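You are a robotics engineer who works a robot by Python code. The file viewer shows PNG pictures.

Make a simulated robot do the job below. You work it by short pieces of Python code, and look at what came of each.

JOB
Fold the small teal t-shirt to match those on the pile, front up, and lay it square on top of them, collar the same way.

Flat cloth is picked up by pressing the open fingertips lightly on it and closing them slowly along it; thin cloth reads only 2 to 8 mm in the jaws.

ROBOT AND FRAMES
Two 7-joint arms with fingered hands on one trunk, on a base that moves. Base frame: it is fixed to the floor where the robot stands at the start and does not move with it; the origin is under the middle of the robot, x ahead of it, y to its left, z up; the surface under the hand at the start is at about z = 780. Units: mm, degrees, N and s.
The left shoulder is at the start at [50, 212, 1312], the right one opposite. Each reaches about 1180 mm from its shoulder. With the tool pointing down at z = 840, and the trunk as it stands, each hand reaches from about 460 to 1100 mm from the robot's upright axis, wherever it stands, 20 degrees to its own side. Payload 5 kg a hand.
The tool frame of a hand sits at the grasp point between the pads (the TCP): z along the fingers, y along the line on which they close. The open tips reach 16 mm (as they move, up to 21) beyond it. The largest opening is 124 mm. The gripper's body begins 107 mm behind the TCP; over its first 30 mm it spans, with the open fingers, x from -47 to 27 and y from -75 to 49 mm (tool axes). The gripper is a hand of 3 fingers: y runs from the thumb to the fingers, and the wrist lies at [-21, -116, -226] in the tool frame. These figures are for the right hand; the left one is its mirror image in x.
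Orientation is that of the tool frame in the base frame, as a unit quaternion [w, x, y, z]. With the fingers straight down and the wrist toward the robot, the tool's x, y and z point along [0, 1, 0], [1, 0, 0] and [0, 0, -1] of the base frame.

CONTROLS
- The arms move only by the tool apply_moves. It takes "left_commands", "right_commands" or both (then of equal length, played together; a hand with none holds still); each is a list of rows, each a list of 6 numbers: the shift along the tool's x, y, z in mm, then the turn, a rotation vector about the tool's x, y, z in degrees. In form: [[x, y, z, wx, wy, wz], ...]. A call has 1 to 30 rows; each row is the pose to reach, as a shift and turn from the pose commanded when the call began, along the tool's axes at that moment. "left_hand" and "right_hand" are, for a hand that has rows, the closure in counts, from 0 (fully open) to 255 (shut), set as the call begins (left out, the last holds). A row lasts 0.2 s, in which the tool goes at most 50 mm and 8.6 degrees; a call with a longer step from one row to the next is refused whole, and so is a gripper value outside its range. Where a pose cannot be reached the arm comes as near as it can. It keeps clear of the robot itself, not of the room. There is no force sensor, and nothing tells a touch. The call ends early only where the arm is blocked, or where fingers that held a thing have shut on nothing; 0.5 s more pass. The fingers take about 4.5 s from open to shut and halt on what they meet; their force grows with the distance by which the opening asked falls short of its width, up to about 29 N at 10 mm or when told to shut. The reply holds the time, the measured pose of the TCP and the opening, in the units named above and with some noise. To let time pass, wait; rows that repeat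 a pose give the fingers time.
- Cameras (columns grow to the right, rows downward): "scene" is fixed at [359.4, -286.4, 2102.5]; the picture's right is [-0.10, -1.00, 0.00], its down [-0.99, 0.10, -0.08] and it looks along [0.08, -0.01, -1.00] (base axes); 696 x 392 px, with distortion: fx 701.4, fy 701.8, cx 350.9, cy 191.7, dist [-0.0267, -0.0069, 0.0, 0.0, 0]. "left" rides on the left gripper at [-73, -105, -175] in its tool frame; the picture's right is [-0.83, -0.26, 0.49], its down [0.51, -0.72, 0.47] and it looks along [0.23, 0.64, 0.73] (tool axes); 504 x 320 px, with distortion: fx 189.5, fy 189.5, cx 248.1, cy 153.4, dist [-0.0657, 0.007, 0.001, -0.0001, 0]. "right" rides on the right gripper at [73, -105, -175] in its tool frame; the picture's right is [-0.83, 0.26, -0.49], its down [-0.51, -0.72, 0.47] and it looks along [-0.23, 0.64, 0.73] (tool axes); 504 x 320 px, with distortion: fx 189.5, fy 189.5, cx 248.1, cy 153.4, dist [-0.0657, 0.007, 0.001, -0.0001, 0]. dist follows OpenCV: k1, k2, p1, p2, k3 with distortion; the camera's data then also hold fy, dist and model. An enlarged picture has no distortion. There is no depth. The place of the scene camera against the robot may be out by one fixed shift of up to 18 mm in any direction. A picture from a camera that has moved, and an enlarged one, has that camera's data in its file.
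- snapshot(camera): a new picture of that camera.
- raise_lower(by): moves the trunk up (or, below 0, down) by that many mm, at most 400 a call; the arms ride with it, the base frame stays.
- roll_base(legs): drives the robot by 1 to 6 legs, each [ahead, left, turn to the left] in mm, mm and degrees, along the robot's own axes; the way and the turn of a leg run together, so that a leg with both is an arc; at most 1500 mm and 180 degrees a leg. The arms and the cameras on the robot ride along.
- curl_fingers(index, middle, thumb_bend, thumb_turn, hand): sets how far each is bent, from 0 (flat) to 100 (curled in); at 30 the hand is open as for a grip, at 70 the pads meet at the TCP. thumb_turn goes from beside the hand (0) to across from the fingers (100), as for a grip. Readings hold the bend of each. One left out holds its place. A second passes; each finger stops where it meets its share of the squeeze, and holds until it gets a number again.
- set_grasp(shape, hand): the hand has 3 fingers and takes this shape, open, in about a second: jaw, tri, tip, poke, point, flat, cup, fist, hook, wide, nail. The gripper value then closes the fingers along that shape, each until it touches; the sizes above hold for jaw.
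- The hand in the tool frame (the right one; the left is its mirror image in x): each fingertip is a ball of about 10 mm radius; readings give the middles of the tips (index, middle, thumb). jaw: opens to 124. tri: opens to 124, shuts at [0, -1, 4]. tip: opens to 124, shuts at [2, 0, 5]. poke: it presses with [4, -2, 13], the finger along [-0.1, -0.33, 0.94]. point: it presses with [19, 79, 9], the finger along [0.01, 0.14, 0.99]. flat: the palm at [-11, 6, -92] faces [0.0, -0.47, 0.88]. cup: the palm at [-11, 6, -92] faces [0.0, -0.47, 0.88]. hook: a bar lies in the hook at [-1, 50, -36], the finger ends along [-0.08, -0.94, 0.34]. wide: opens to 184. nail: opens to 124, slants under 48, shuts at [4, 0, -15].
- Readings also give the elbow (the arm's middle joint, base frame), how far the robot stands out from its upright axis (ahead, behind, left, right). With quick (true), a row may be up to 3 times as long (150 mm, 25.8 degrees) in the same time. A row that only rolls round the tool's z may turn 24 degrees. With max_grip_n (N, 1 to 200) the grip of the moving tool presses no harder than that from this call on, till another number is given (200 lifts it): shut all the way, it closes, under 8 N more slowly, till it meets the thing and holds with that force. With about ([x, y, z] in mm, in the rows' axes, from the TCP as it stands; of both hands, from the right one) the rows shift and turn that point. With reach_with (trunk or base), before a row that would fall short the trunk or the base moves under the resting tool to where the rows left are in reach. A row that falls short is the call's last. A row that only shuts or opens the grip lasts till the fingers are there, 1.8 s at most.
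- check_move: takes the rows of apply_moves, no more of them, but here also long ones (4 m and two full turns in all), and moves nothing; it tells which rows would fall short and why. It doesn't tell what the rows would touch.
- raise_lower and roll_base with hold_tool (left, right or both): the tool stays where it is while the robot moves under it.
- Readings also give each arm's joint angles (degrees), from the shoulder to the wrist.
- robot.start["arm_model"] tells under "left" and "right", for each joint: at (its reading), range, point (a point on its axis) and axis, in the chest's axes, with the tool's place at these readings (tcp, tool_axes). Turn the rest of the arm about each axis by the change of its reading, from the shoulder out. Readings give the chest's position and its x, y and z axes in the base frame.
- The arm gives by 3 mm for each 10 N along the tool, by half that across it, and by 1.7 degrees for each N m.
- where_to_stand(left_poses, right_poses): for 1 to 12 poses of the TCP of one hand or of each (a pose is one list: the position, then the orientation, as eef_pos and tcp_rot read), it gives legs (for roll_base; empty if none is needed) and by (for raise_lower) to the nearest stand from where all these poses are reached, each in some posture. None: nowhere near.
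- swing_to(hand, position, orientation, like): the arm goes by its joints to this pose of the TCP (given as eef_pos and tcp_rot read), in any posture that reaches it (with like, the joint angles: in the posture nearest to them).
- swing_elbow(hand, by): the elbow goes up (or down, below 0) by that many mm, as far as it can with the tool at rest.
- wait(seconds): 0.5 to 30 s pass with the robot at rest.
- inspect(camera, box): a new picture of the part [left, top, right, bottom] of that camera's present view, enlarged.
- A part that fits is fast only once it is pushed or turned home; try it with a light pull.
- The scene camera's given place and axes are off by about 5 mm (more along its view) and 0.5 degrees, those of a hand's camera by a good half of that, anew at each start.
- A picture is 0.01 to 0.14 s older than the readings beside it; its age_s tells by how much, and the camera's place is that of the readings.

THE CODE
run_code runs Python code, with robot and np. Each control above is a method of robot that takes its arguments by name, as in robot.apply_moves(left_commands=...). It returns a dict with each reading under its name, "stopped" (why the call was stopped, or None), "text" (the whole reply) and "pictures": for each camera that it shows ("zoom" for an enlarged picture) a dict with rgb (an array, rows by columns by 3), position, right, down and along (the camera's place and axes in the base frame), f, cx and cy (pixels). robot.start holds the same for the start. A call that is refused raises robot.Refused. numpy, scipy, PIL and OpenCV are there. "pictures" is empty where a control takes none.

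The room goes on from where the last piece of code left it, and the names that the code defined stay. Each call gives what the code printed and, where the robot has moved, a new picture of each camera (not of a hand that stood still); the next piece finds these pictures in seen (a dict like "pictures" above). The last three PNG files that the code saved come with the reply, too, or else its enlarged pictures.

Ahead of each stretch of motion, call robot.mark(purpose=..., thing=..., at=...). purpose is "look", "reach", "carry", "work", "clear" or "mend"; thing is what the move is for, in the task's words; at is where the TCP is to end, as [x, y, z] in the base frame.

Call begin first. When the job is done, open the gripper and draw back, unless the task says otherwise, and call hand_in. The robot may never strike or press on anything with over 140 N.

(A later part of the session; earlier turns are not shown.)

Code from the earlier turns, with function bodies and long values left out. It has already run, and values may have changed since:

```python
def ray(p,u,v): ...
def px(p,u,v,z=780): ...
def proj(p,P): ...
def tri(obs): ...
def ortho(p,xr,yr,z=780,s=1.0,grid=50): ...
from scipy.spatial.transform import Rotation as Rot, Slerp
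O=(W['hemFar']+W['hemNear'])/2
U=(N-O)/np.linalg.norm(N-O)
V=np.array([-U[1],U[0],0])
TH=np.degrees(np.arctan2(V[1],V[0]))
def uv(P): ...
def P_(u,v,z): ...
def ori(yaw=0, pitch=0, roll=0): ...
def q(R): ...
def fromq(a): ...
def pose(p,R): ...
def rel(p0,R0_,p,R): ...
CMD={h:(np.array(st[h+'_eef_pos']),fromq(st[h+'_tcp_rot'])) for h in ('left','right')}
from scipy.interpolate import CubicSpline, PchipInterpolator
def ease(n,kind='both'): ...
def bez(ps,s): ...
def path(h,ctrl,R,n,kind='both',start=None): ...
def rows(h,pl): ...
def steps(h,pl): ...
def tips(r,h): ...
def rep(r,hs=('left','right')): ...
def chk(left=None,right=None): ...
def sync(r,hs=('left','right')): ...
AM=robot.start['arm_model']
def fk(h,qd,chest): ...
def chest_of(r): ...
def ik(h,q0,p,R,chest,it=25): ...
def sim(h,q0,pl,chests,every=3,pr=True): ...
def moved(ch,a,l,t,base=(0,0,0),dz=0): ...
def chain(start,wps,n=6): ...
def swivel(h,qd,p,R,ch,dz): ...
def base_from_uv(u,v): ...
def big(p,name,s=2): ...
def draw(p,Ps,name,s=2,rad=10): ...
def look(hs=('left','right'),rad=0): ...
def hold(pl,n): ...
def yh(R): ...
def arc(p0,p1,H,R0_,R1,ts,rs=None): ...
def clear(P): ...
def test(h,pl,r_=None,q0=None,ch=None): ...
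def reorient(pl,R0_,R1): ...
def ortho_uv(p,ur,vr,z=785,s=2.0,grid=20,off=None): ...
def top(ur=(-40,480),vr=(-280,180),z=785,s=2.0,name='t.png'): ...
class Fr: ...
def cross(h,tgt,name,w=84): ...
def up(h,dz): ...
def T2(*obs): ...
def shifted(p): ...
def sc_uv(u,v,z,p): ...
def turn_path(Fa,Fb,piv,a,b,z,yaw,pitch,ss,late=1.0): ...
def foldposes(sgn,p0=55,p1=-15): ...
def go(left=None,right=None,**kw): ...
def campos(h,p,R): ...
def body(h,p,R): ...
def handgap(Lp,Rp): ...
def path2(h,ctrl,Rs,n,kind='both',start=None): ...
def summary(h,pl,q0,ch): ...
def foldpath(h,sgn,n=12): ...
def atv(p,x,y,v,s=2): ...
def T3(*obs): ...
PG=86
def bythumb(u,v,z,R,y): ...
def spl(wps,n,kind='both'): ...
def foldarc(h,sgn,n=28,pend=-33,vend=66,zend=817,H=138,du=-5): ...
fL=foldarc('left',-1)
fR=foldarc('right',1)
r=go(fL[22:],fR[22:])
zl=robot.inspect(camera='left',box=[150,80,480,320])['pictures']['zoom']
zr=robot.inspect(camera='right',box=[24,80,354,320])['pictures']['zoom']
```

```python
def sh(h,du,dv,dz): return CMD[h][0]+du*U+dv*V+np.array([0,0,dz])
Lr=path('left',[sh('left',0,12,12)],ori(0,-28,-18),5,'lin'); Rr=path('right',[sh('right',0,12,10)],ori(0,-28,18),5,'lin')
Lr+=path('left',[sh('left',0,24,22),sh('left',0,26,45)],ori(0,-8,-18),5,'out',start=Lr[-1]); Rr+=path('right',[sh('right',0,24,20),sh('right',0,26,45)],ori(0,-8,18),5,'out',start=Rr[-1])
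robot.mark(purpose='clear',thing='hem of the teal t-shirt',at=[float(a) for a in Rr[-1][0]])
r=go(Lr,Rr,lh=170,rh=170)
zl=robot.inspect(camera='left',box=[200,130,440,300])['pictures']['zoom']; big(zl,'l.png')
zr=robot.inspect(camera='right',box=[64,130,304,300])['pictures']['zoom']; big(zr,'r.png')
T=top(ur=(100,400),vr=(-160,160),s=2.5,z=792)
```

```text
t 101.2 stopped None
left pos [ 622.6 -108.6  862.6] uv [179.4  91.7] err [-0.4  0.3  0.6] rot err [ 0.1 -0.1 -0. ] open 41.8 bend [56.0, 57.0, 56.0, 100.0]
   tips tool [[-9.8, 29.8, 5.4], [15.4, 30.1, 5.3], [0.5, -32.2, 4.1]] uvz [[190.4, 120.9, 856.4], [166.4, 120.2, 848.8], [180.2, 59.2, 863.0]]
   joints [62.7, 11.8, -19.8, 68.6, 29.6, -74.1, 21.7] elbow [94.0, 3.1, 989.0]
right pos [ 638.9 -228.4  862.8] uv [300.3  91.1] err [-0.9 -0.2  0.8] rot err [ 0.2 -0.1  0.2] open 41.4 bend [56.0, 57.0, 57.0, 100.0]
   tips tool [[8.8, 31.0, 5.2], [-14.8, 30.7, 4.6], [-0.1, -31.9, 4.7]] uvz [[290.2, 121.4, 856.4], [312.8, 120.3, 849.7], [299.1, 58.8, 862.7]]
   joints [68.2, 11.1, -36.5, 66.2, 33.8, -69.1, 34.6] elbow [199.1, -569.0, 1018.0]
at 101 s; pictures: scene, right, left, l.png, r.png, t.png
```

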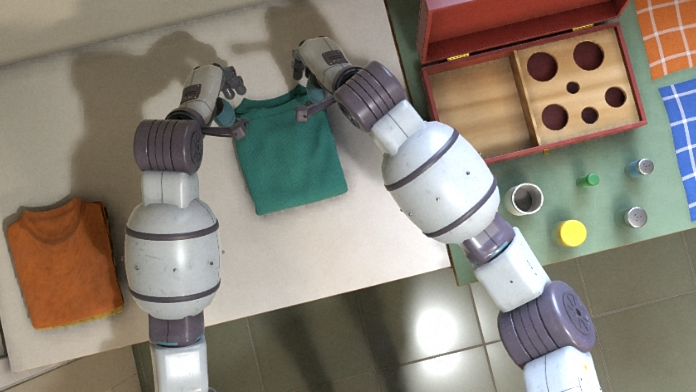

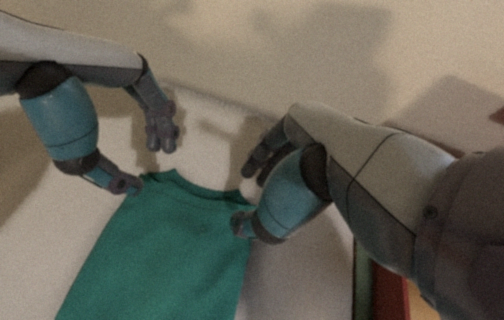

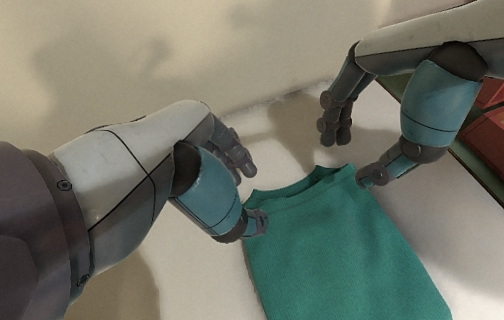

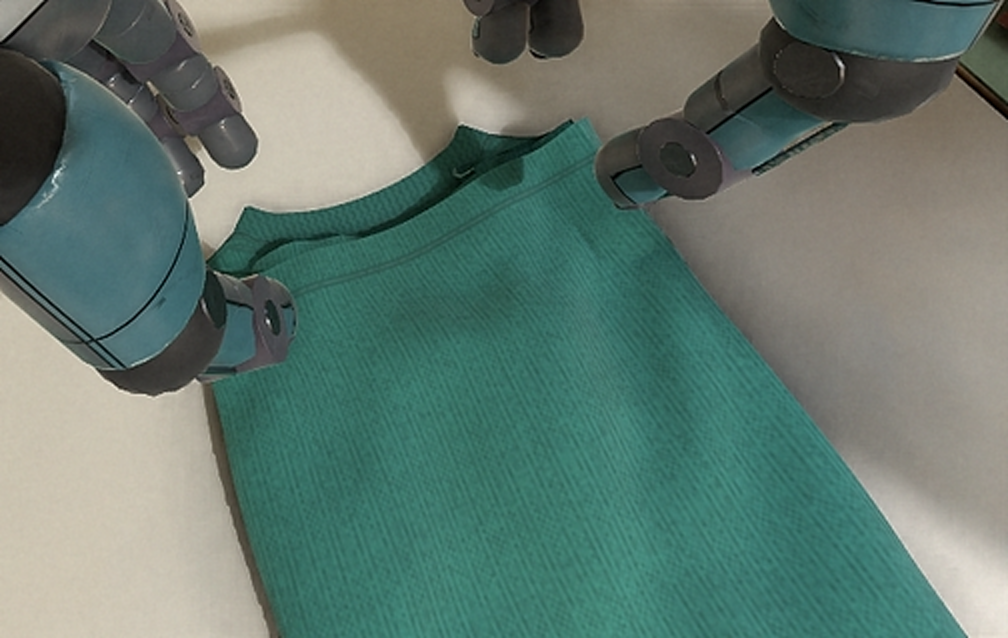

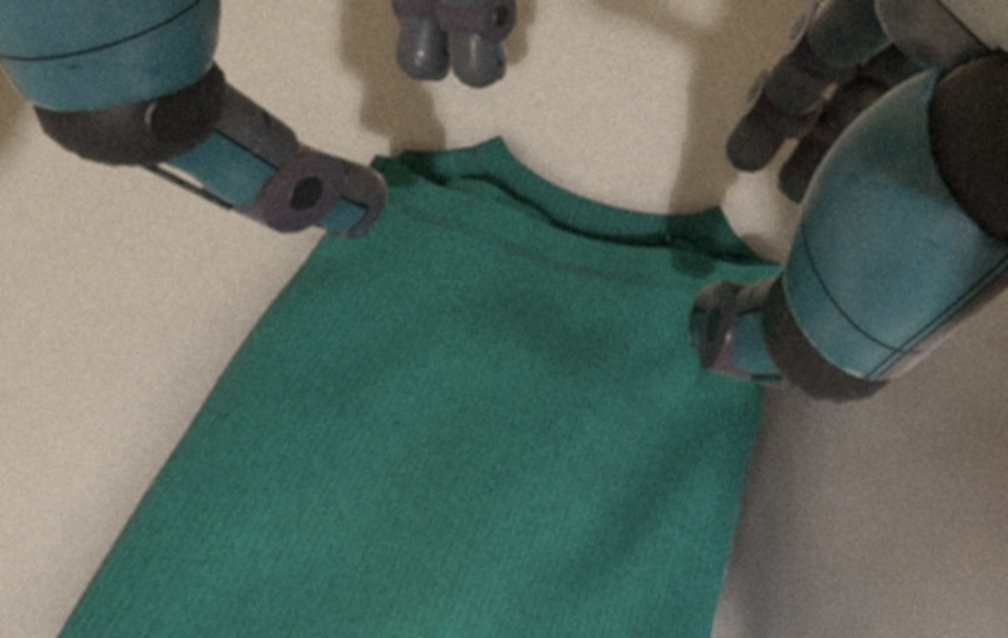

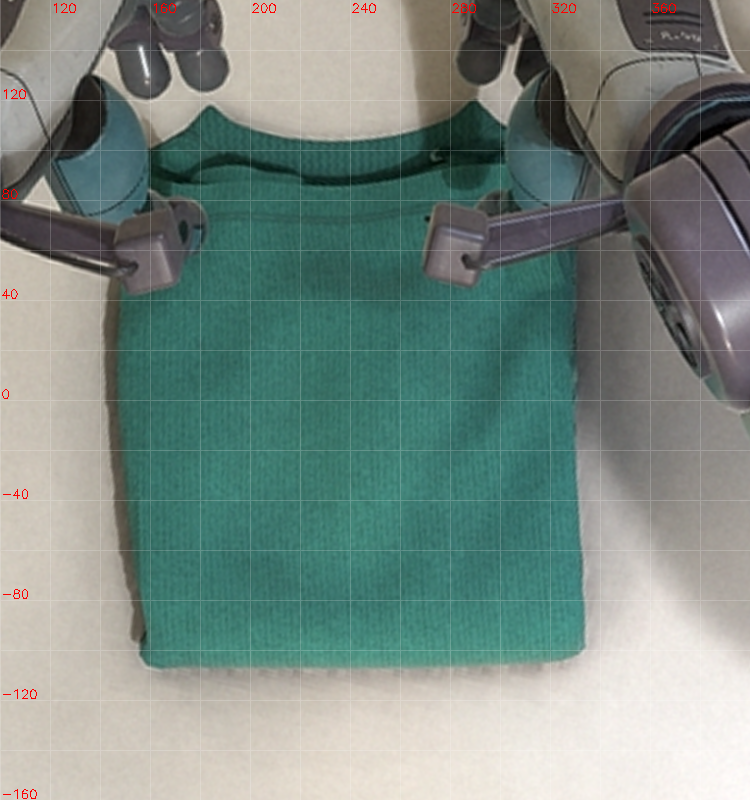

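```python
K=Fr(238,118.5,91)   # package frame: origin between the neck points, a points out past the collar
SL,SR=-3,24
def stand_to(u_,v_,hd,r_):
    bs=r_['robot x, y, heading']; p=P_(u_,v_,0)
    a,l=Rot.from_euler('z',-bs[2],degrees=True).apply([p[0]-bs[0],p[1]-bs[1],0])[:2]; t=TH+hd-bs[2]
    return [float(a),float(l),float(t)],moved(chest_of(r_),a,l,t,bs)
def ride(pose_,r_,leg):
    bs=r_['robot x, y, heading']; Rz=Rot.from_euler('z',leg[2],degrees=True); b=np.array([bs[0],bs[1],0])
    return Rz.apply(pose_[0]-b)+b+Rot.from_euler('z',bs[2],degrees=True).apply([leg[0],leg[1],0]), Rz*pose_[1]
def carry(up_,sgn,spl_,n=5):
    o=sgn*60
    return [(P_(up_+o,-372,778),ori(0,80,spl_)),(P_(up_+o,-285,772),ori(0,86,spl_)),(P_(up_+o,-300,795),ori(0,86,spl_)),(P_(up_+o,-255,880),ori(0,45,spl_)),(P_(up_+o,-170,970),ori(0,20,spl_)),
            (P_((up_-207)/2+o,-190,1010),ori(0,18,spl_)),(P_(-207+o,-222,1000),ori(0,18,spl_)),(P_(-207+o,-130,935),ori(0,-5,spl_)),(P_(-207+o,-49,840),ori(0,-33,spl_))]
for (u_,v_,hd,up_) in [(140,-812,0,40),(180,-812,10,60),(200,-812,20,60),(150,-840,10,40),(220,-790,15,80),(120,-850,15,40)]:
    leg,ch2=stand_to(u_,v_,hd,r); print('stand',u_,v_,hd,up_,np.round(leg))
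    K2=Fr(up_,-350,270)
    st=ride(CMD['right'],r,leg)
    rot=turn_path(K,K2,np.array([-118,0]),-120,0,804,-140,1,ease(18))
    plR=chain(st,[(rot[0][0]+[0,0,50],rot[0][1])],6)+rot
    n0=len(plR)
    plR+=chain(rot[-1],[(P_(up_+90,-280,880),ori(60,20,10)),(P_(up_+70,-380,850),ori(10,50,20))]+carry(up_,1,SR),5)
    plL=chain(ride(CMD['left'],r,leg),[(P_(up_-80,-250,890),ori(0,25,-5)),(P_(up_-70,-380,850),ori(0,55,SL))]+carry(up_,-1,SL),5)
    for h,pl in (('left',plL),('right',plR)):
        qd,E,Q,err=summary(h,pl,r[h+'_joint angles'],ch2)
        print('   ',h,'u %.0f..%.0f vmin %.0f zmin %.0f'%(E[:,0].min(),E[:,0].max(),E[:,1].min(),E[:,2].min()),'j2 %.0f elb %.0f..%.0f j6 %.0f..%.0f j7 %.0f..%.0f'%(Q[:,1].min(),Q[:,3].min(),Q[:,3].max(),Q[:,5].min(),Q[:,5].max(),Q[:,6].min(),Q[:,6].max()),'err %.1f'%err)
```

```text
stand 140 -812 0 40 [  3. 150.   0.]
    left u -444..77 vmin -1069 zmin 871 j2 -19 elb 68..138 j6 -95..59 j7 10..49 err 0.1
    right u 146..686 vmin -998 zmin 832 j2 -23 elb 53..131 j6 -103..52 j7 -74..79 err 0.3
stand 180 -812 10 60 [  3. 110.  10.]
    left u -386..65 vmin -1072 zmin 854 j2 -9 elb 56..134 j6 -93..55 j7 2..38 err 0.2
    right u 146..731 vmin -1000 zmin 831 j2 -23 elb 59..134 j6 -107..54 j7 -70..83 err 0.2
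stand 200 -812 20 60 [ 3. 90. 20.]
    left u -334..30 vmin -1073 zmin 841 j2 -1 elb 41..131 j6 -90..52 j7 -5..27 err 0.3
    right u 139..750 vmin -999 zmin 832 j2 -20 elb 66..136 j6 -110..57 j7 -66..86 err 0.2
stand 150 -840 10 40 [-25. 140.  10.]
    left u -400..45 vmin -1072 zmin 851 j2 -11 elb 51..132 j6 -92..55 j7 2..39 err 0.1
    right u 120..700 vmin -1000 zmin 831 j2 -23 elb 56..132 j6 -104..53 j7 -73..81 err 0.3
stand 220 -790 15 80 [25. 70. 15.]
    left u -344..66 vmin -1071 zmin 851 j2 -3 elb 53..134 j6 -92..54 j7 -2..31 err 0.2
    right u 161..770 vmin -999 zmin 831 j2 -23 elb 63..137 j6 -111..57 j7 -65..86 err 0.2
stand 120 -850 15 40 [-35. 170.  15.]
    left u -401..43 vmin -1072 zmin 842 j2 -13 elb 43..129 j6 -91..55 j7 1..41 err 0.2
    right u 108..699 vmin -998 zmin 833 j2 -17 elb 62..133 j6 -103..53 j7 -74..81 err 0.3
at 101 s; pictures: none, as the robot has not moved
```

```python
def lowest(h,qd,p,R,ch):
    return swivel(h,qd,p,R,ch,-400) 
def swivel(h,qd,p,R,ch,dz):
    qd=np.array(qd,float); z0=fk(h,qd,ch)[2][3][2]; rg=np.array(AM[h]['range']); zl_=z0
    for _ in range(200):
        t,Rt,P,A=fk(h,qd,ch)
        if (P[3][2]-z0-dz)*np.sign(dz)>=0: break
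        J=np.r_[np.cross(A,t-P).T/300,A.T]; n=np.linalg.svd(J)[2][-1]
        g=(fk(h,qd+n*0.1,ch)[2][3][2]-P[3][2])
        if abs(g)<0.005: break
        q2=qd+n*np.sign(g*dz)*1.5
        if ((q2<rg[:,0])|(q2>rg[:,1])).any(): break
        qd,_=ik(h,q2,p,R,ch)
    return qd
for (u_,v_,hd,up_) in [(240,-790,20,60),(260,-770,25,60),(290,-770,20,80),(260,-812,15,60),(291,-812,10,80),(220,-812,22,60),(240,-790,20,20),(200,-790,30,40)]:
    leg,ch2=stand_to(u_,v_,hd,r); print('stand',u_,v_,hd,up_,np.round(leg))
    K2=Fr(up_,-350,270); st=ride(CMD['right'],r,leg)
    rot=turn_path(K,K2,np.array([-118,0]),-120,0,804,-140,1,ease(18))
    plR=chain(st,[(rot[0][0]+[0,0,50],rot[0][1])],6)+rot
    plR+=chain(rot[-1],[(P_(up_+90,-280,880),ori(60,20,10)),(P_(up_+70,-380,850),ori(10,50,20))]+carry(up_,1,SR),5)
    plL=chain(ride(CMD['left'],r,leg),[(P_(up_-80,-250,890),ori(0,25,-5)),(P_(up_-70,-380,850),ori(0,55,SL))]+carry(up_,-1,SL),5)
    for h,pl in (('left',plL),('right',plR)):
        qd,E,Q,err=summary(h,pl,r[h+'_joint angles'],ch2)
        print('   ',h,'u %.0f..%.0f vmin %.0f zmin %.0f'%(E[:,0].min(),E[:,0].max(),E[:,1].min(),E[:,2].min()),'j2 %.0f elb %.0f..%.0f j6 %.0f..%.0f j7 %.0f..%.0f'%(Q[:,1].min(),Q[:,3].min(),Q[:,3].max(),Q[:,5].min(),Q[:,5].max(),Q[:,6].min(),Q[:,6].max()),'err %.1f'%err)
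        if h=='left':
            print('      elbow u',E[4::5,0].round(0))
            q2=lowest(h,Q[39],*pl[39],ch2); qd,E2,Q2,e2=summary(h,pl[40:],q2,ch2); print('      after swing',q2.round(0),E2[4::5,0].round(0),'j6',Q2[:,5].min().round(),'z',E2[:,2].min().round(),round(e2,1))
```

```text
stand 240 -790 20 60 [25. 50. 20.]
    left u -308..17 vmin -1072 zmin 844 j2 6 elb 44..132 j6 -91..52 j7 -7..23 err 0.2
      elbow u [-173.  -52.   16.   17.   17. -106. -164. -250. -304. -296. -215.]
      after swing [ 37.   1.   3. 124.  21. -89. -13.] [-117. -152. -156.] j6 -99.0 z 867.0 0.0
    right u 160..761 vmin -998 zmin 833 j2 -23 elb 65..137 j6 -113..59 j7 -62..88 err 0.2
stand 260 -770 25 60 [45. 30. 25.]
    left u -277..1 vmin -1072 zmin 846 j2 11 elb 40..131 j6 -90..52 j7 -9..22 err 0.1
      elbow u [-147.  -51.   -3.    1.   -0.  -82. -135. -220. -271. -269. -194.]
      after swing [ 38.   1.   1. 123.  23. -89. -14.] [-109. -144. -146.] j6 -98.0 z 869.0 0.1
    right u 159..758 vmin -985 zmin 850 j2 -23 elb 70..139 j6 -115..59 j7 -59..83 err 0.2
stand 290 -770 20 80 [45. -0. 20.]
    left u -275..28 vmin -1070 zmin 851 j2 11 elb 43..133 j6 -90..53 j7 -10..22 err 0.1
      elbow u [-139.  -27.   26.   28.   28.  -66. -128. -218. -267. -266. -188.]
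      after swing [ 37.   3.   8. 124.  25. -90. -15.] [ -91. -128. -132.] j6 -98.0 z 867.0 0.0
    right u 199..783 vmin -995 zmin 848 j2 -23 elb 61..137 j6 -115..59 j7 -59..87 err 0.2
stand 260 -812 15 60 [ 3. 30. 15.]
    left u -307..20 vmin -1072 zmin 844 j2 6 elb 39..131 j6 -89..52 j7 -9..23 err 0.1
      elbow u [-177.  -50.   19.   20.   20. -104. -168. -253. -303. -291. -198.]
      after swing [ 38.   4.  10. 122.  23. -89. -13.] [-110. -145. -145.] j6 -98.0 z 870.0 0.1
    right u 192..751 vmin -1002 zmin 833 j2 -23 elb 51..133 j6 -110..58 j7 -66..87 err 0.2
stand 291 -812 10 80 [ 3. -1. 10.]
    left u -303..46 vmin -1071 zmin 848 j2 6 elb 41..133 j6 -89..53 j7 -10..24 err 0.2
      elbow u [-167.  -25.   46.   46.   46.  -84. -160. -248. -294. -288. -189.]
      after swing [ 37.   6.  18. 123.  25. -90. -15.] [ -91. -129. -130.] j6 -98.0 z 869.0 0.0
    right u 235..764 vmin -1003 zmin 834 j2 -23 elb 35..131 j6 -108..57 j7 -67..87 err 0.2
stand 220 -812 22 60 [ 3. 70. 22.]
    left u -312..18 vmin -1073 zmin 838 j2 3 elb 34..130 j6 -89..51 j7 -8..23 err 0.2
      elbow u [-174.  -60.   17.   18.   18. -116. -166. -252. -311. -297. -204.]
      after swing [ 39.  -1.  -2. 121.  18. -88. -11.] [-131. -163. -162.] j6 -97.0 z 872.0 0.2
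    right u 147..756 vmin -1000 zmin 831 j2 -22 elb 65..136 j6 -111..58 j7 -65..88 err 0.2
stand 240 -790 20 20 [25. 50. 20.]
    left u -303..-35 vmin -1071 zmin 847 j2 12 elb 44..131 j6 -91..52 j7 -7..22 err 0.3
      elbow u [-192.  -88.  -39.  -35.  -36. -122. -180. -254. -299. -292. -213.]
      after swing [ 38.   2.   5. 123.  23. -89. -14.] [-119. -154. -156.] j6 -99.0 z 869.0 0.0
    right u 160..723 vmin -1000 zmin 848 j2 -23 elb 65..135 j6 -113..58 j7 -61..88 err 0.2
stand 200 -790 30 40 [25. 90. 30.]
    left u -297..-19 vmin -1073 zmin 837 j2 -0 elb 33..129 j6 -90..51 j7 -8..22 err 0.2
      elbow u [-170.  -79.  -21.  -19.  -20. -116. -159. -238. -294. -288. -205.]
      after swing [ 39.  -3. -10. 120.  18. -87. -10.] [-142. -173. -171.] j6 -96.0 z 874.0 0.2
    right u 95..743 vmin -995 zmin 833 j2 -23 elb 79..141 j6 -113..58 j7 -61..91 err 0.2
at 101 s; pictures: none, as the robot has not moved
```

```python
UP=130; K2=Fr(UP,-346,270)
def rot_path(n,yaw,z,a=-120,b=0):
    piv=np.array([a,b]); pa=K.o+K.M@piv; pb=K2.o+K2.M@piv; out=[]
    for s in ease(n):
        k=min(1,s/0.86); k=0.5*k+0.5*(3*k*k-2*k**3)
        ang=K.ang+(K2.ang-K.ang)*k
        p=np.array([pa[0]+(pb[0]-pa[0])*min(1,s/0.86),pa[1]+(pb[1]-pa[1])*(0.45*s+0.55*s**4)])
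        out.append((P_(*p,z),ori(ang+yaw,1)))
    return out
for yaw in (-136,-126):
    rot=rot_path(40,yaw,804)
    p0=K.P(-120,0,804); R0_=K.R(yaw,1)
    Rp=path('right',[sh('right',0,-10,20),p0+[0,0,70],p0+[0,0,30]],R0_,16)
    Lp=path2('left',[P_(120,0,910),P_(70,-250,900),P_(60,-430,880),P_(60,-410,800)],[(0.5,ori(0,25,-12)),(1,ori(0,70,-3))],16)
    print(steps('right',Rp+rot),steps('left',Lp),handgap(Lp+[Lp[-1]]*40,Rp+rot))
    sim('right',r['right_joint angles'],Rp+rot,chest_of(r),8); test('right',Rp+rot); test('left',Lp)
    chk(Lp+[Lp[-1]]*14,Rp+rot[::3])
sim('left',r['left_joint angles'],Lp,chest_of(r),4);
```

```text
(np.float64(30.0), np.float64(8.9)) (np.float64(61.0), np.float64(7.5)) 92
right 8 [ 65.   8. -42.  78.  10. -86.  63.] elbow uvz [ 546. -406.] 995.0 wrist [282. -67.] 1101.0 e0.000
right 16 [  64.   -0.  -48.   73.   -6. -102.   83.] elbow uvz [ 477. -413.] 985.0 wrist [ 170. -101.] 1057.0 e0.000
right 24 [ 62.   4. -52.  78.  -2. -91.  72.] elbow uvz [ 513. -429.] 968.0 wrist [ 190. -131.] 1027.0 e0.000
right 32 [ 64.  16. -58.  85.  28. -64.  28.] elbow uvz [ 604. -423.] 989.0 wrist [ 268. -137.] 1027.0 e0.000
right 40 [ 74.  13. -65.  69.  83. -66. -55.] elbow uvz [ 583. -372.] 1047.0 wrist [276. -53.] 1027.0 e0.000
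right 48 [ 76.   7. -69.  65.  92. -84. -85.] elbow uvz [ 530. -358.] 1058.0 wrist [201. -62.] 1027.0 e0.000
right 56 [ 73.  12. -71.  78.  90. -82. -77.] elbow uvz [ 568. -377.] 1036.0 wrist [ 201. -127.] 1027.0 e0.000
right clear jars/wall/pile+table [100. 488. 136.] at [31 15 25] elbow 63.0 85.0 j6 -102.0 j7 -85.0 84.0 err 0.2 end [ 73.  12. -71.  78.  90. -82. -77.]
left clear jars/wall/pile+table [450. 163. 150.] at [0 7 3] elbow 72.0 137.0 j6 -74.0 j7 18.0 29.0 err 0.2 end [-24.  -2.   8. 115. -12.  37.  18.]
L steps (np.float64(61.0), np.float64(7.5))
R steps (np.float64(32.0), np.float64(26.4))
every row is in reach
(np.float64(30.0), np.float64(8.9)) (np.float64(61.0), np.float64(7.5)) 93
right 8 [ 65.   9. -43.  78.  13. -84.  59.] elbow uvz [ 555. -408.] 994.0 wrist [291. -67.] 1100.0 e0.000
right 16 [ 63.   3. -49.  77.  -4. -97.  76.] elbow uvz [ 500. -418.] 979.0 wrist [ 189. -112.] 1057.0 e0.000
right 24 [ 61.   7. -53.  80.   2. -85.  64.] elbow uvz [ 534. -432.] 967.0 wrist [ 211. -135.] 1027.0 e0.000
right 32 [ 66.  17. -59.  83.  36. -60.  16.] elbow uvz [ 613. -417.] 999.0 wrist [ 283. -123.] 1027.0 e0.000
right 40 [ 75.  11. -64.  64.  86. -72. -66.] elbow uvz [ 562. -364.] 1054.0 wrist [268. -33.] 1027.0 e0.000
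right 48 [ 78.   4. -70.  61.  92. -90. -94.] elbow uvz [ 507. -352.] 1066.0 wrist [183. -52.] 1027.0 e0.000
right 56 [ 74.   9. -71.  75.  91. -88. -86.] elbow uvz [ 546. -370.] 1041.0 wrist [ 183. -117.] 1027.0 e0.000
right clear jars/wall/pile+table [ 99. 501. 136.] at [30 55 23] elbow 58.0 85.0 j6 -97.0 j7 -94.0 77.0 err 0.2 end [ 74.   9. -71.  75.  91. -88. -86.]
left clear jars/wall/pile+table [450. 163. 150.] at [0 7 3] elbow 72.0 137.0 j6 -74.0 j7 18.0 29.0 err 0.2 end [-24.  -2.   8. 115. -12.  37.  18.]
L steps (np.float64(61.0), np.float64(7.5))
R steps (np.float64(32.0), np.float64(26.4))
every row is in reach
left 4 [ 48.  20. -17.  96.  27. -73.  25.] elbow uvz [ -70. -519.] 925.0 wrist [  57. -128.] 1090.0 e0.000
left 8 [  9.  28.  -7. 131.  12. -52.  29.] elbow uvz [-145. -802.] 889.0 wrist [  18. -418.] 1036.0 e0.001
left 12 [-26.   9.   4. 131. -11.   5.  24.] elbow uvz [ 1.000e+00 -1.074e+03] 954.0 wrist [  18. -636.] 886.0 e0.000
left 16 [-24.  -2.   8. 115. -12.  37.  18.] elbow uvz [   86. -1065.] 939.0 wrist [  27. -660.] 768.0 e0.000
at 101 s; pictures: scene
```

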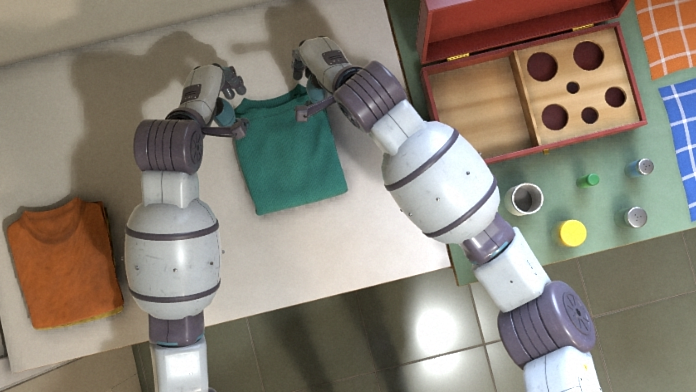

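```python
YAW=-134
p0=K.P(-120,0,806); R0_=K.R(YAW,1)
Rp=path('right',[sh('right',0,-20,25),p0+[0,0,85],p0+[0,0,50],p0],R0_,22)
Lp=path2('left',[P_(120,0,910),P_(50,-250,900),P_(40,-400,870),P_(40,-385,795)],[(0.5,ori(0,25,-12)),(1,ori(0,70,-6))],22)
qd,E,Q,err=summary('left',Lp,r['left_joint angles'],chest_of(r)); print(E.min(0).round(),steps('left',Lp),handgap(Lp,Rp))
robot.mark(purpose='reach',thing='folded teal t-shirt, to turn it round',at=[float(a) for a in p0])
r=go(Lp,Rp,lh=95,rh=35)
zr=robot.inspect(camera='right',box=[64,100,364,320])['pictures']['zoom']; big(zr,'r.png')
zl=cross('left',P_(238,0,800),'l.png',130)
```

```text
[ -150. -1059.   888.] (np.float64(43.2), np.float64(5.4)) 91
t 106.1 stopped None
left pos [130.7 -37.6 796.4] uv [  40.2 -385.4] err [-0.4 -0.3  1.4] rot err [ 0.2 -0.2 -0.1] open 76.7 bend [45.0, 45.0, 46.0, 99.0]
   tips tool [[-9.3, 48.2, 4.9], [16.0, 47.6, 3.8], [0.6, -49.9, 4.0]] uvz [[50.2, -365.4, 840.4], [24.9, -364.1, 839.4], [39.8, -398.5, 748.1]]
   joints [-20.8, 6.0, 6.2, 112.8, -4.9, 35.3, 15.8] elbow [-524.0, -113.0, 927.0]
right pos [ 538.1 -181.3  807.4] uv [239.6  -2.2] err [-0.7  0.4  1.4] rot err [ 0.1 -0.2  0.1] open 108.0 bend [35.0, 35.0, 35.0, 98.0]
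   tips tool [[9.1, 63.3, 5.3], [-16.3, 62.7, 5.2], [-0.9, -63.6, 3.9]] uvz [[276.1, 50.5, 803.4], [294.3, 32.7, 803.4], [197.0, -49.3, 802.2]]
   joints [62.8, 0.4, -49.3, 71.6, -6.7, -98.1, 83.1] elbow [157.1, -477.8, 977.2]
at 107 s; pictures: scene, right, left, r.png, l.png
```

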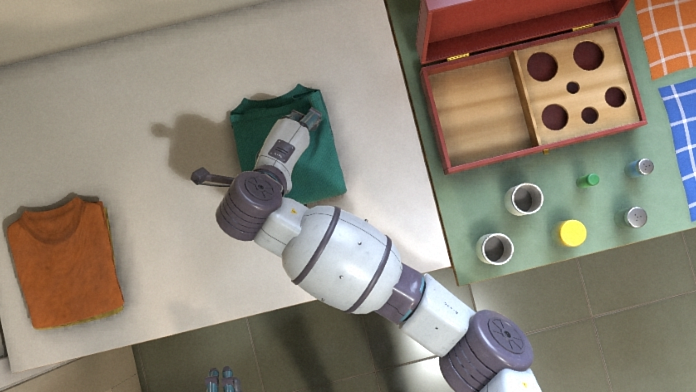

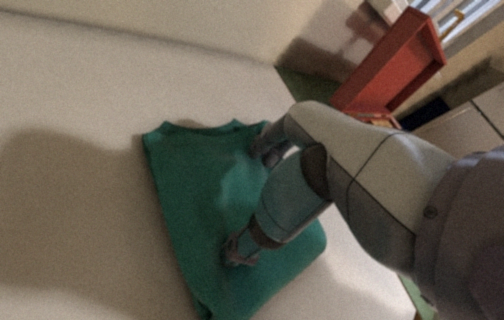

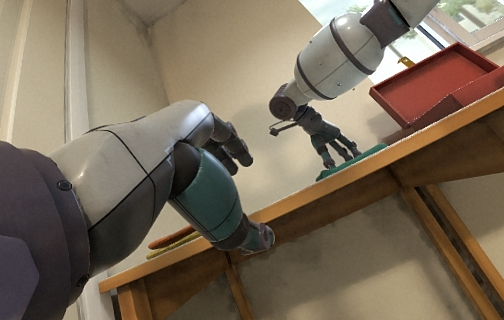

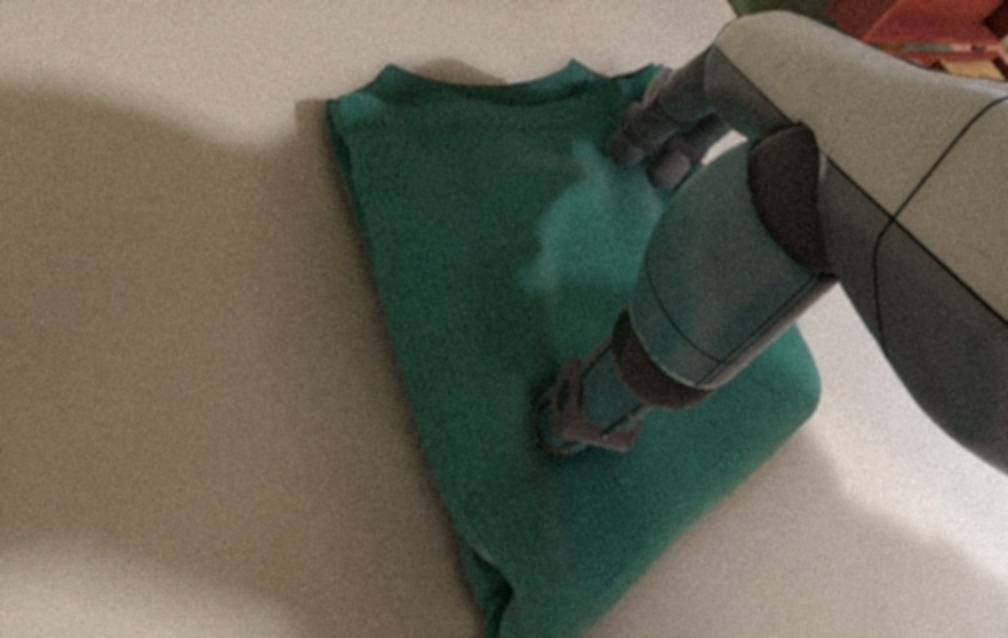

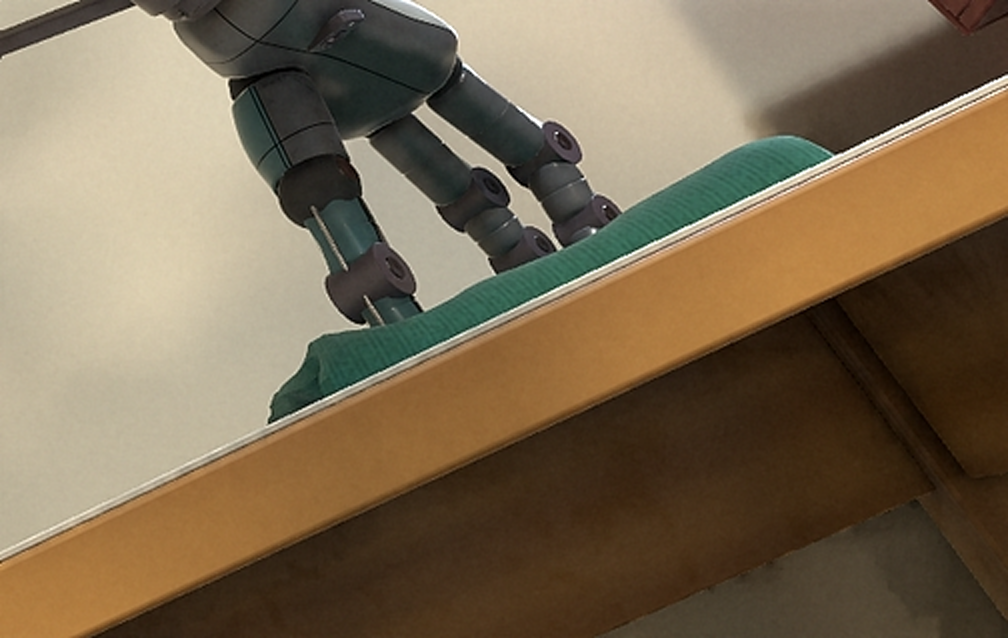

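```python
def rot_path(n,yaw,z,a=-120,b=0):
    piv=np.array([a,b]); pa=K.o+K.M@piv; pb=K2.o+K2.M@piv; out=[]
    for s in ease(n):
        k=min(1,s/0.88); k=0.75*k+0.25*(3*k*k-2*k**3)
        ang=K.ang+(K2.ang-K.ang)*k
        p=np.array([pa[0]+(pb[0]-pa[0])*min(1,s/0.88),pa[1]+(pb[1]-pa[1])*(0.45*s+0.55*s**4)])
        out.append((P_(*p,z),ori(ang+yaw,1)))
    return out
rot=rot_path(38,YAW,805.3); print(steps('right',rot))
robot.mark(purpose='work',thing='turn the folded teal t-shirt so its collar end overhangs the front edge',at=[float(a) for a in rot[-1][0]])
r=go(None,rot[:18])
zr=robot.inspect(camera='right',box=[64,100,364,320])['pictures']['zoom']; big(zr,'r.png')
T=top(ur=(0,400),vr=(-240,120),s=2.5,z=795)
```

```text
(np.float64(11.4), np.float64(8.2))
t 111.3 stopped None
right pos [ 478.1 -131.2  806.5] uv [181.6 -54.5] err [-0.6  0.4  1.2] rot err [ 0.1 -0.2  0.3] open 103.3 bend [37.0, 38.0, 36.0, 98.0]
   tips tool [[8.8, 60.3, 5.4], [-16.2, 60.0, 4.5], [-0.4, -62.0, 4.2]] uvz [[128.4, -24.6, 802.4], [143.9, -5.0, 803.3], [230.8, -92.1, 801.0]]
   joints [67.9, 17.7, -61.2, 81.9, 49.3, -56.9, -0.8] elbow [190.0, -613.9, 1013.0]
at 112 s; pictures: scene, right, r.png, t.png
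```

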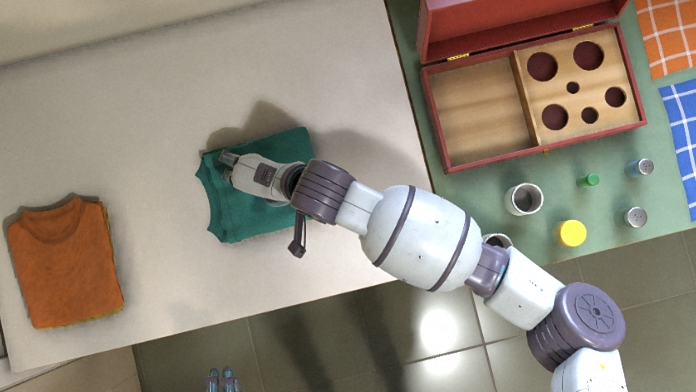

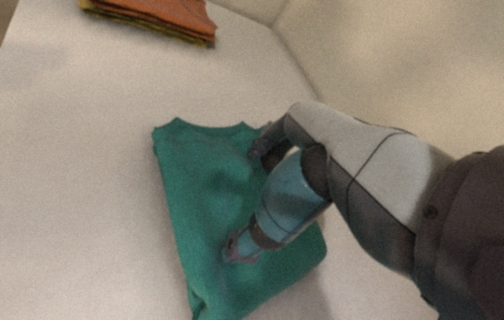

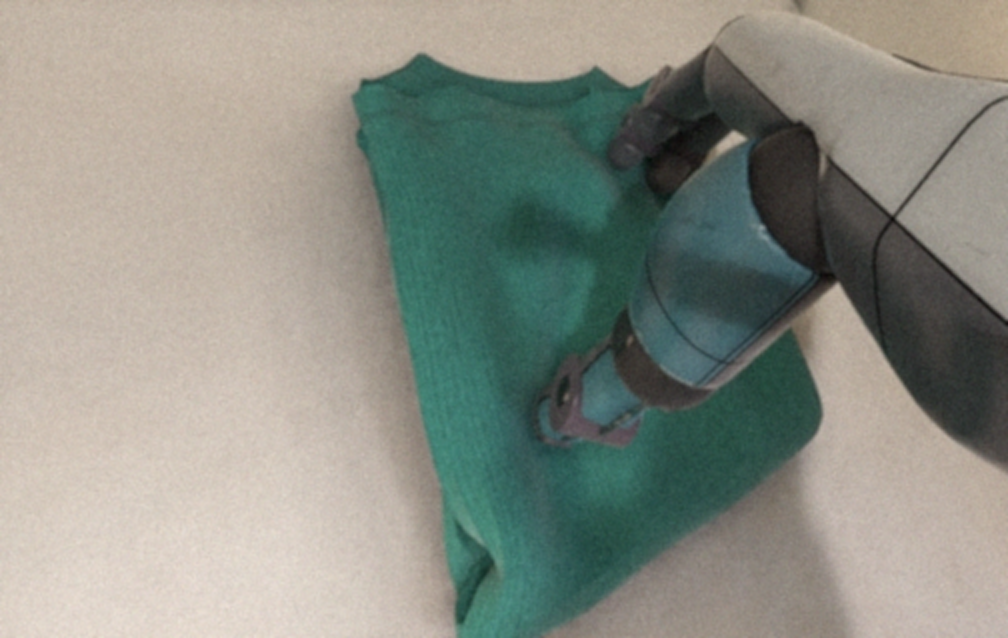

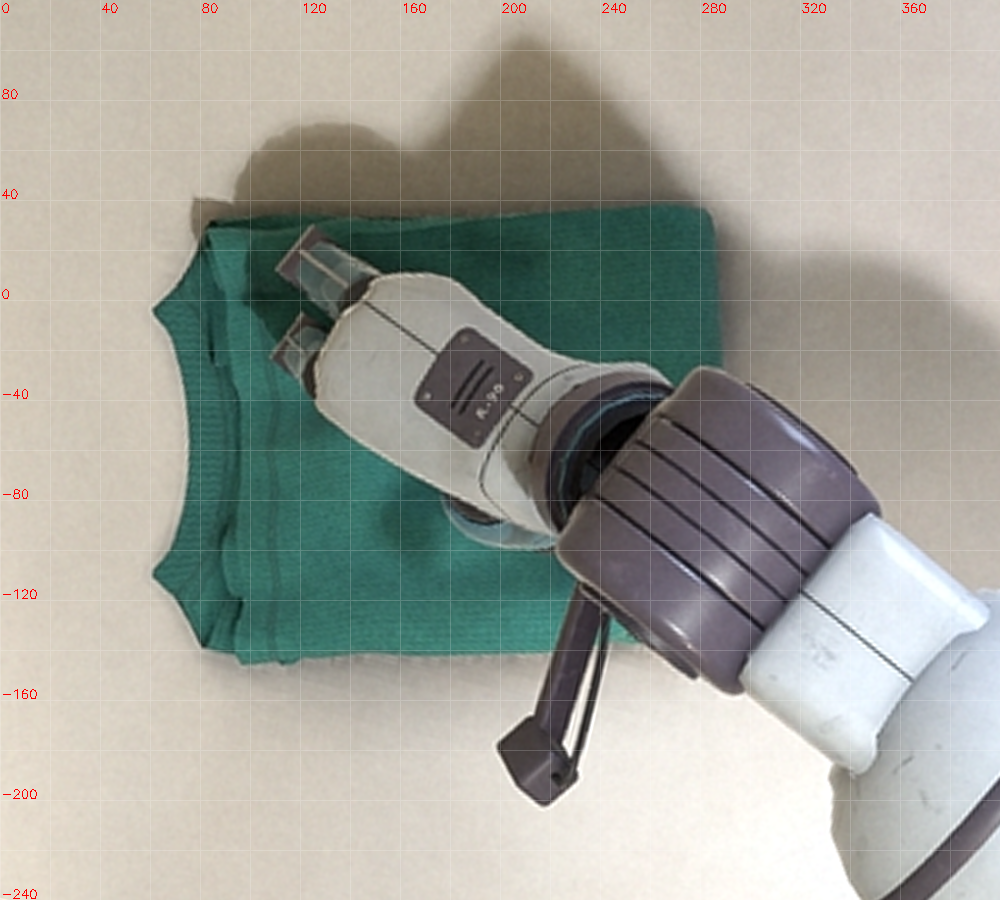

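```python
def yaw_of(R): y=R.apply([0,1,0]); return np.degrees(np.arctan2(y@V,y@U))-90
Kn=Fr(61,-57,180.7); a_,b_=Kn.ab(CMD['right'][0]); yw=yaw_of(CMD['right'][1])-Kn.ang; print(a_,b_,yw)
K2=Fr(UP,-347,270); pa=uv(CMD['right'][0]); pb=uv(K2.P(a_,b_,0)); rot2=[]
for s in ease(22):
    k=min(1,s/0.78); k=0.6*k+0.4*np.sin(k*np.pi/2)
    p=np.array([pa[0]+(pb[0]-pa[0])*k,pa[1]+(pb[1]-pa[1])*(0.5*s+0.5*s**3)])
    rot2.append((P_(*p,805.3),ori(Kn.ang+(270-Kn.ang)*k+yw,1)))
print(steps('right',rot2),handgap([CMD['left']]*22,rot2))
r=go(None,rot2)
zr=robot.inspect(camera='right',box=[64,100,364,320])['pictures']['zoom']; big(zr,'r.png')
T=top(ur=(-40,320),vr=(-400,-80),s=2.8,z=790)
zl=robot.inspect(camera='left',box=[200,110,400,260])['pictures']['zoom']; big(zl,'l.png')
```

```text
-121.09106504249351 -1.4593614416060476 -128.74563306682614
(np.float64(12.9), np.float64(7.4)) 148
t 120.4 stopped None
right pos [ 301.  -102.9  805.7] uv [ 128.7 -225.9] err [-0.  -0.2  0.4] rot err [ 0.1 -0.4  0.2] open 103.3 bend [37.0, 38.0, 36.0, 98.0]
   tips tool [[8.8, 60.3, 5.4], [-16.2, 60.0, 4.5], [-0.4, -62.0, 4.2]] uvz [[98.0, -278.6, 801.0], [78.6, -262.8, 802.1], [167.0, -177.2, 800.7]]
   joints [73.4, 9.6, -70.2, 75.7, 89.8, -86.6, -83.2] elbow [214.0, -541.0, 1037.9]
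at 121 s; pictures: scene, right, r.png, t.png, l.png
```

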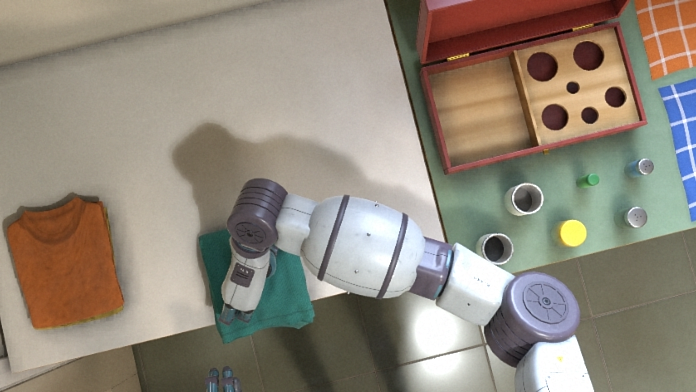

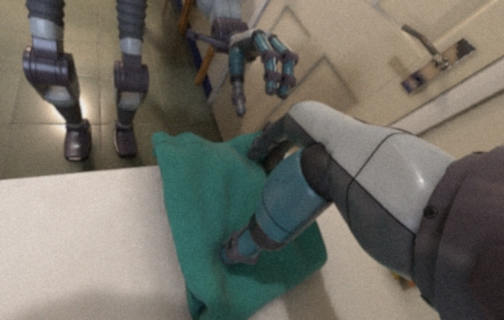

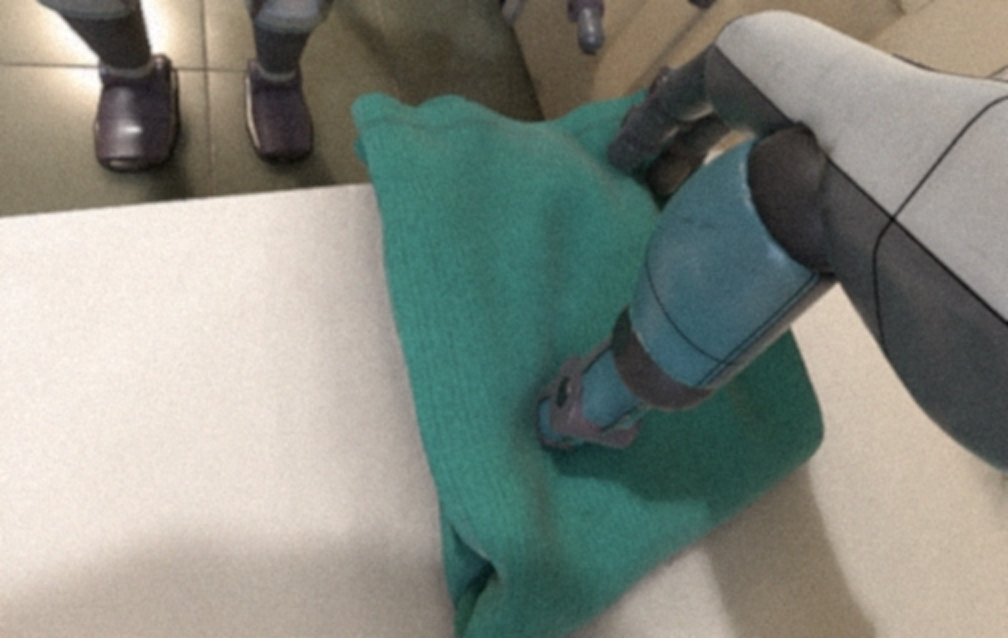

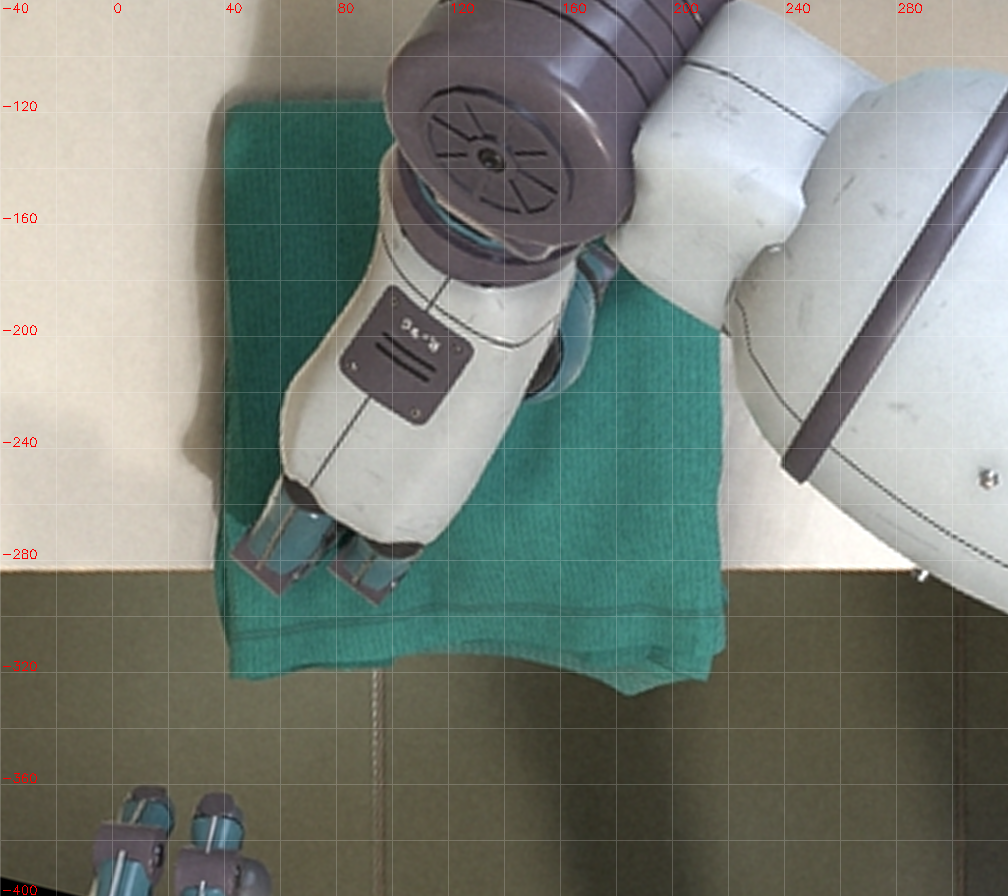

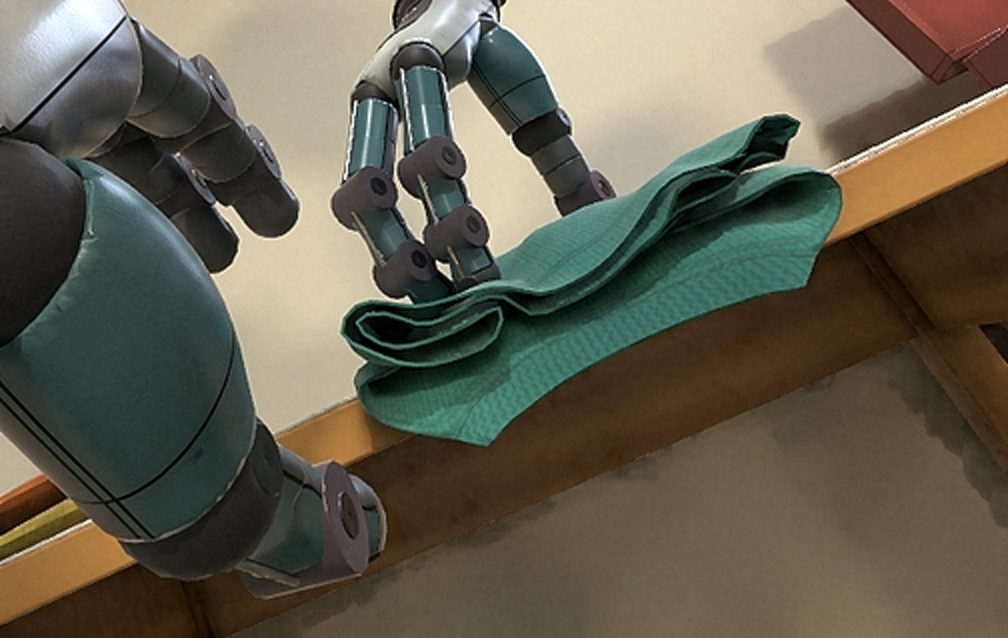

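```python
Rb=robot.snapshot(camera='right')['pictures']['right']
def atu(p,x,y,u,s=1):
    o,d=ray(p,x/s,y/s); t=(u-(o-O)@U)/(d@U); X=o+t*d; return np.r_[uv(X),X[2]].round(0)
for n,a in {'handle tip':(404,28),'handle root':(438,58),'plate1':(402,85),'plate2':(470,42),'frame1':(420,130),'frame2':(503,78)}.items(): print(n,atu(Rb,*a,-378),atu(Rb,*a,-325))
for n,a in {'leg1':(199,82),'leg2':(181,28),'wallfoot':(220,130),'footL':(126,152),'footR':(77,157)}.items(): print(n,uv(px(Rb,*a,0)).round(0))
za=robot.inspect(camera='right',box=[130,0,504,170])['pictures']['zoom']; big(za,'a.png')
for n,a,v in [('neckL',(488,445),-315),('shL',(415,432),-312),('cornerL',(357,380),-322),('hemL',(345,325),-322),('neckR',(806,287),-327),('shR',(828,240),-322),('cornerR',(840,190),-322),('hemR',(795,122),-312),('top edge',(900,143),-284),('under',(900,208),-284)]: print(n,atv(zl,*a,v))
zb=robot.inspect(camera='left',box=[255,165,339,218])['pictures']['zoom']; big(zb,'b.png')
zc=robot.inspect(camera='left',box=[325,125,409,178])['pictures']['zoom']; big(zc,'c.png')
```

```text
handle tip [-378. -523. 1012.] [-325. -495. 1009.]
handle root [-378. -399. 1018.] [-325. -381. 1014.]
plate1 [-378. -396.  927.] [-325. -378.  931.]
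plate2 [-378. -386. 1076.] [-325. -370. 1068.]
frame1 [-378. -269.  898.] [-325. -262.  904.]
frame2 [-378. -283. 1070.] [-325. -275. 1062.]
leg1 [ -326. -1336.]
leg2 [ -300. -2041.]
wallfoot [-380. -881.]
footL [ 201. -731.]
footR [ 400. -715.]
neckL [  76.9 -315.   744.1]
shL [  55.9 -312.   757.3]
cornerL [  46.4 -322.   780.7]
hemL [  50.6 -322.   799.6]
neckR [ 184.5 -327.   749.2]
shR [ 199.4 -322.   758.7]
cornerR [ 210.9 -322.   770.6]
hemR [ 216.6 -312.   796.8]
top edge [ 252.5 -284.   778.2]
under [ 239.3 -284.   758.5]
at 121 s; pictures: a.png, b.png, c.png
```

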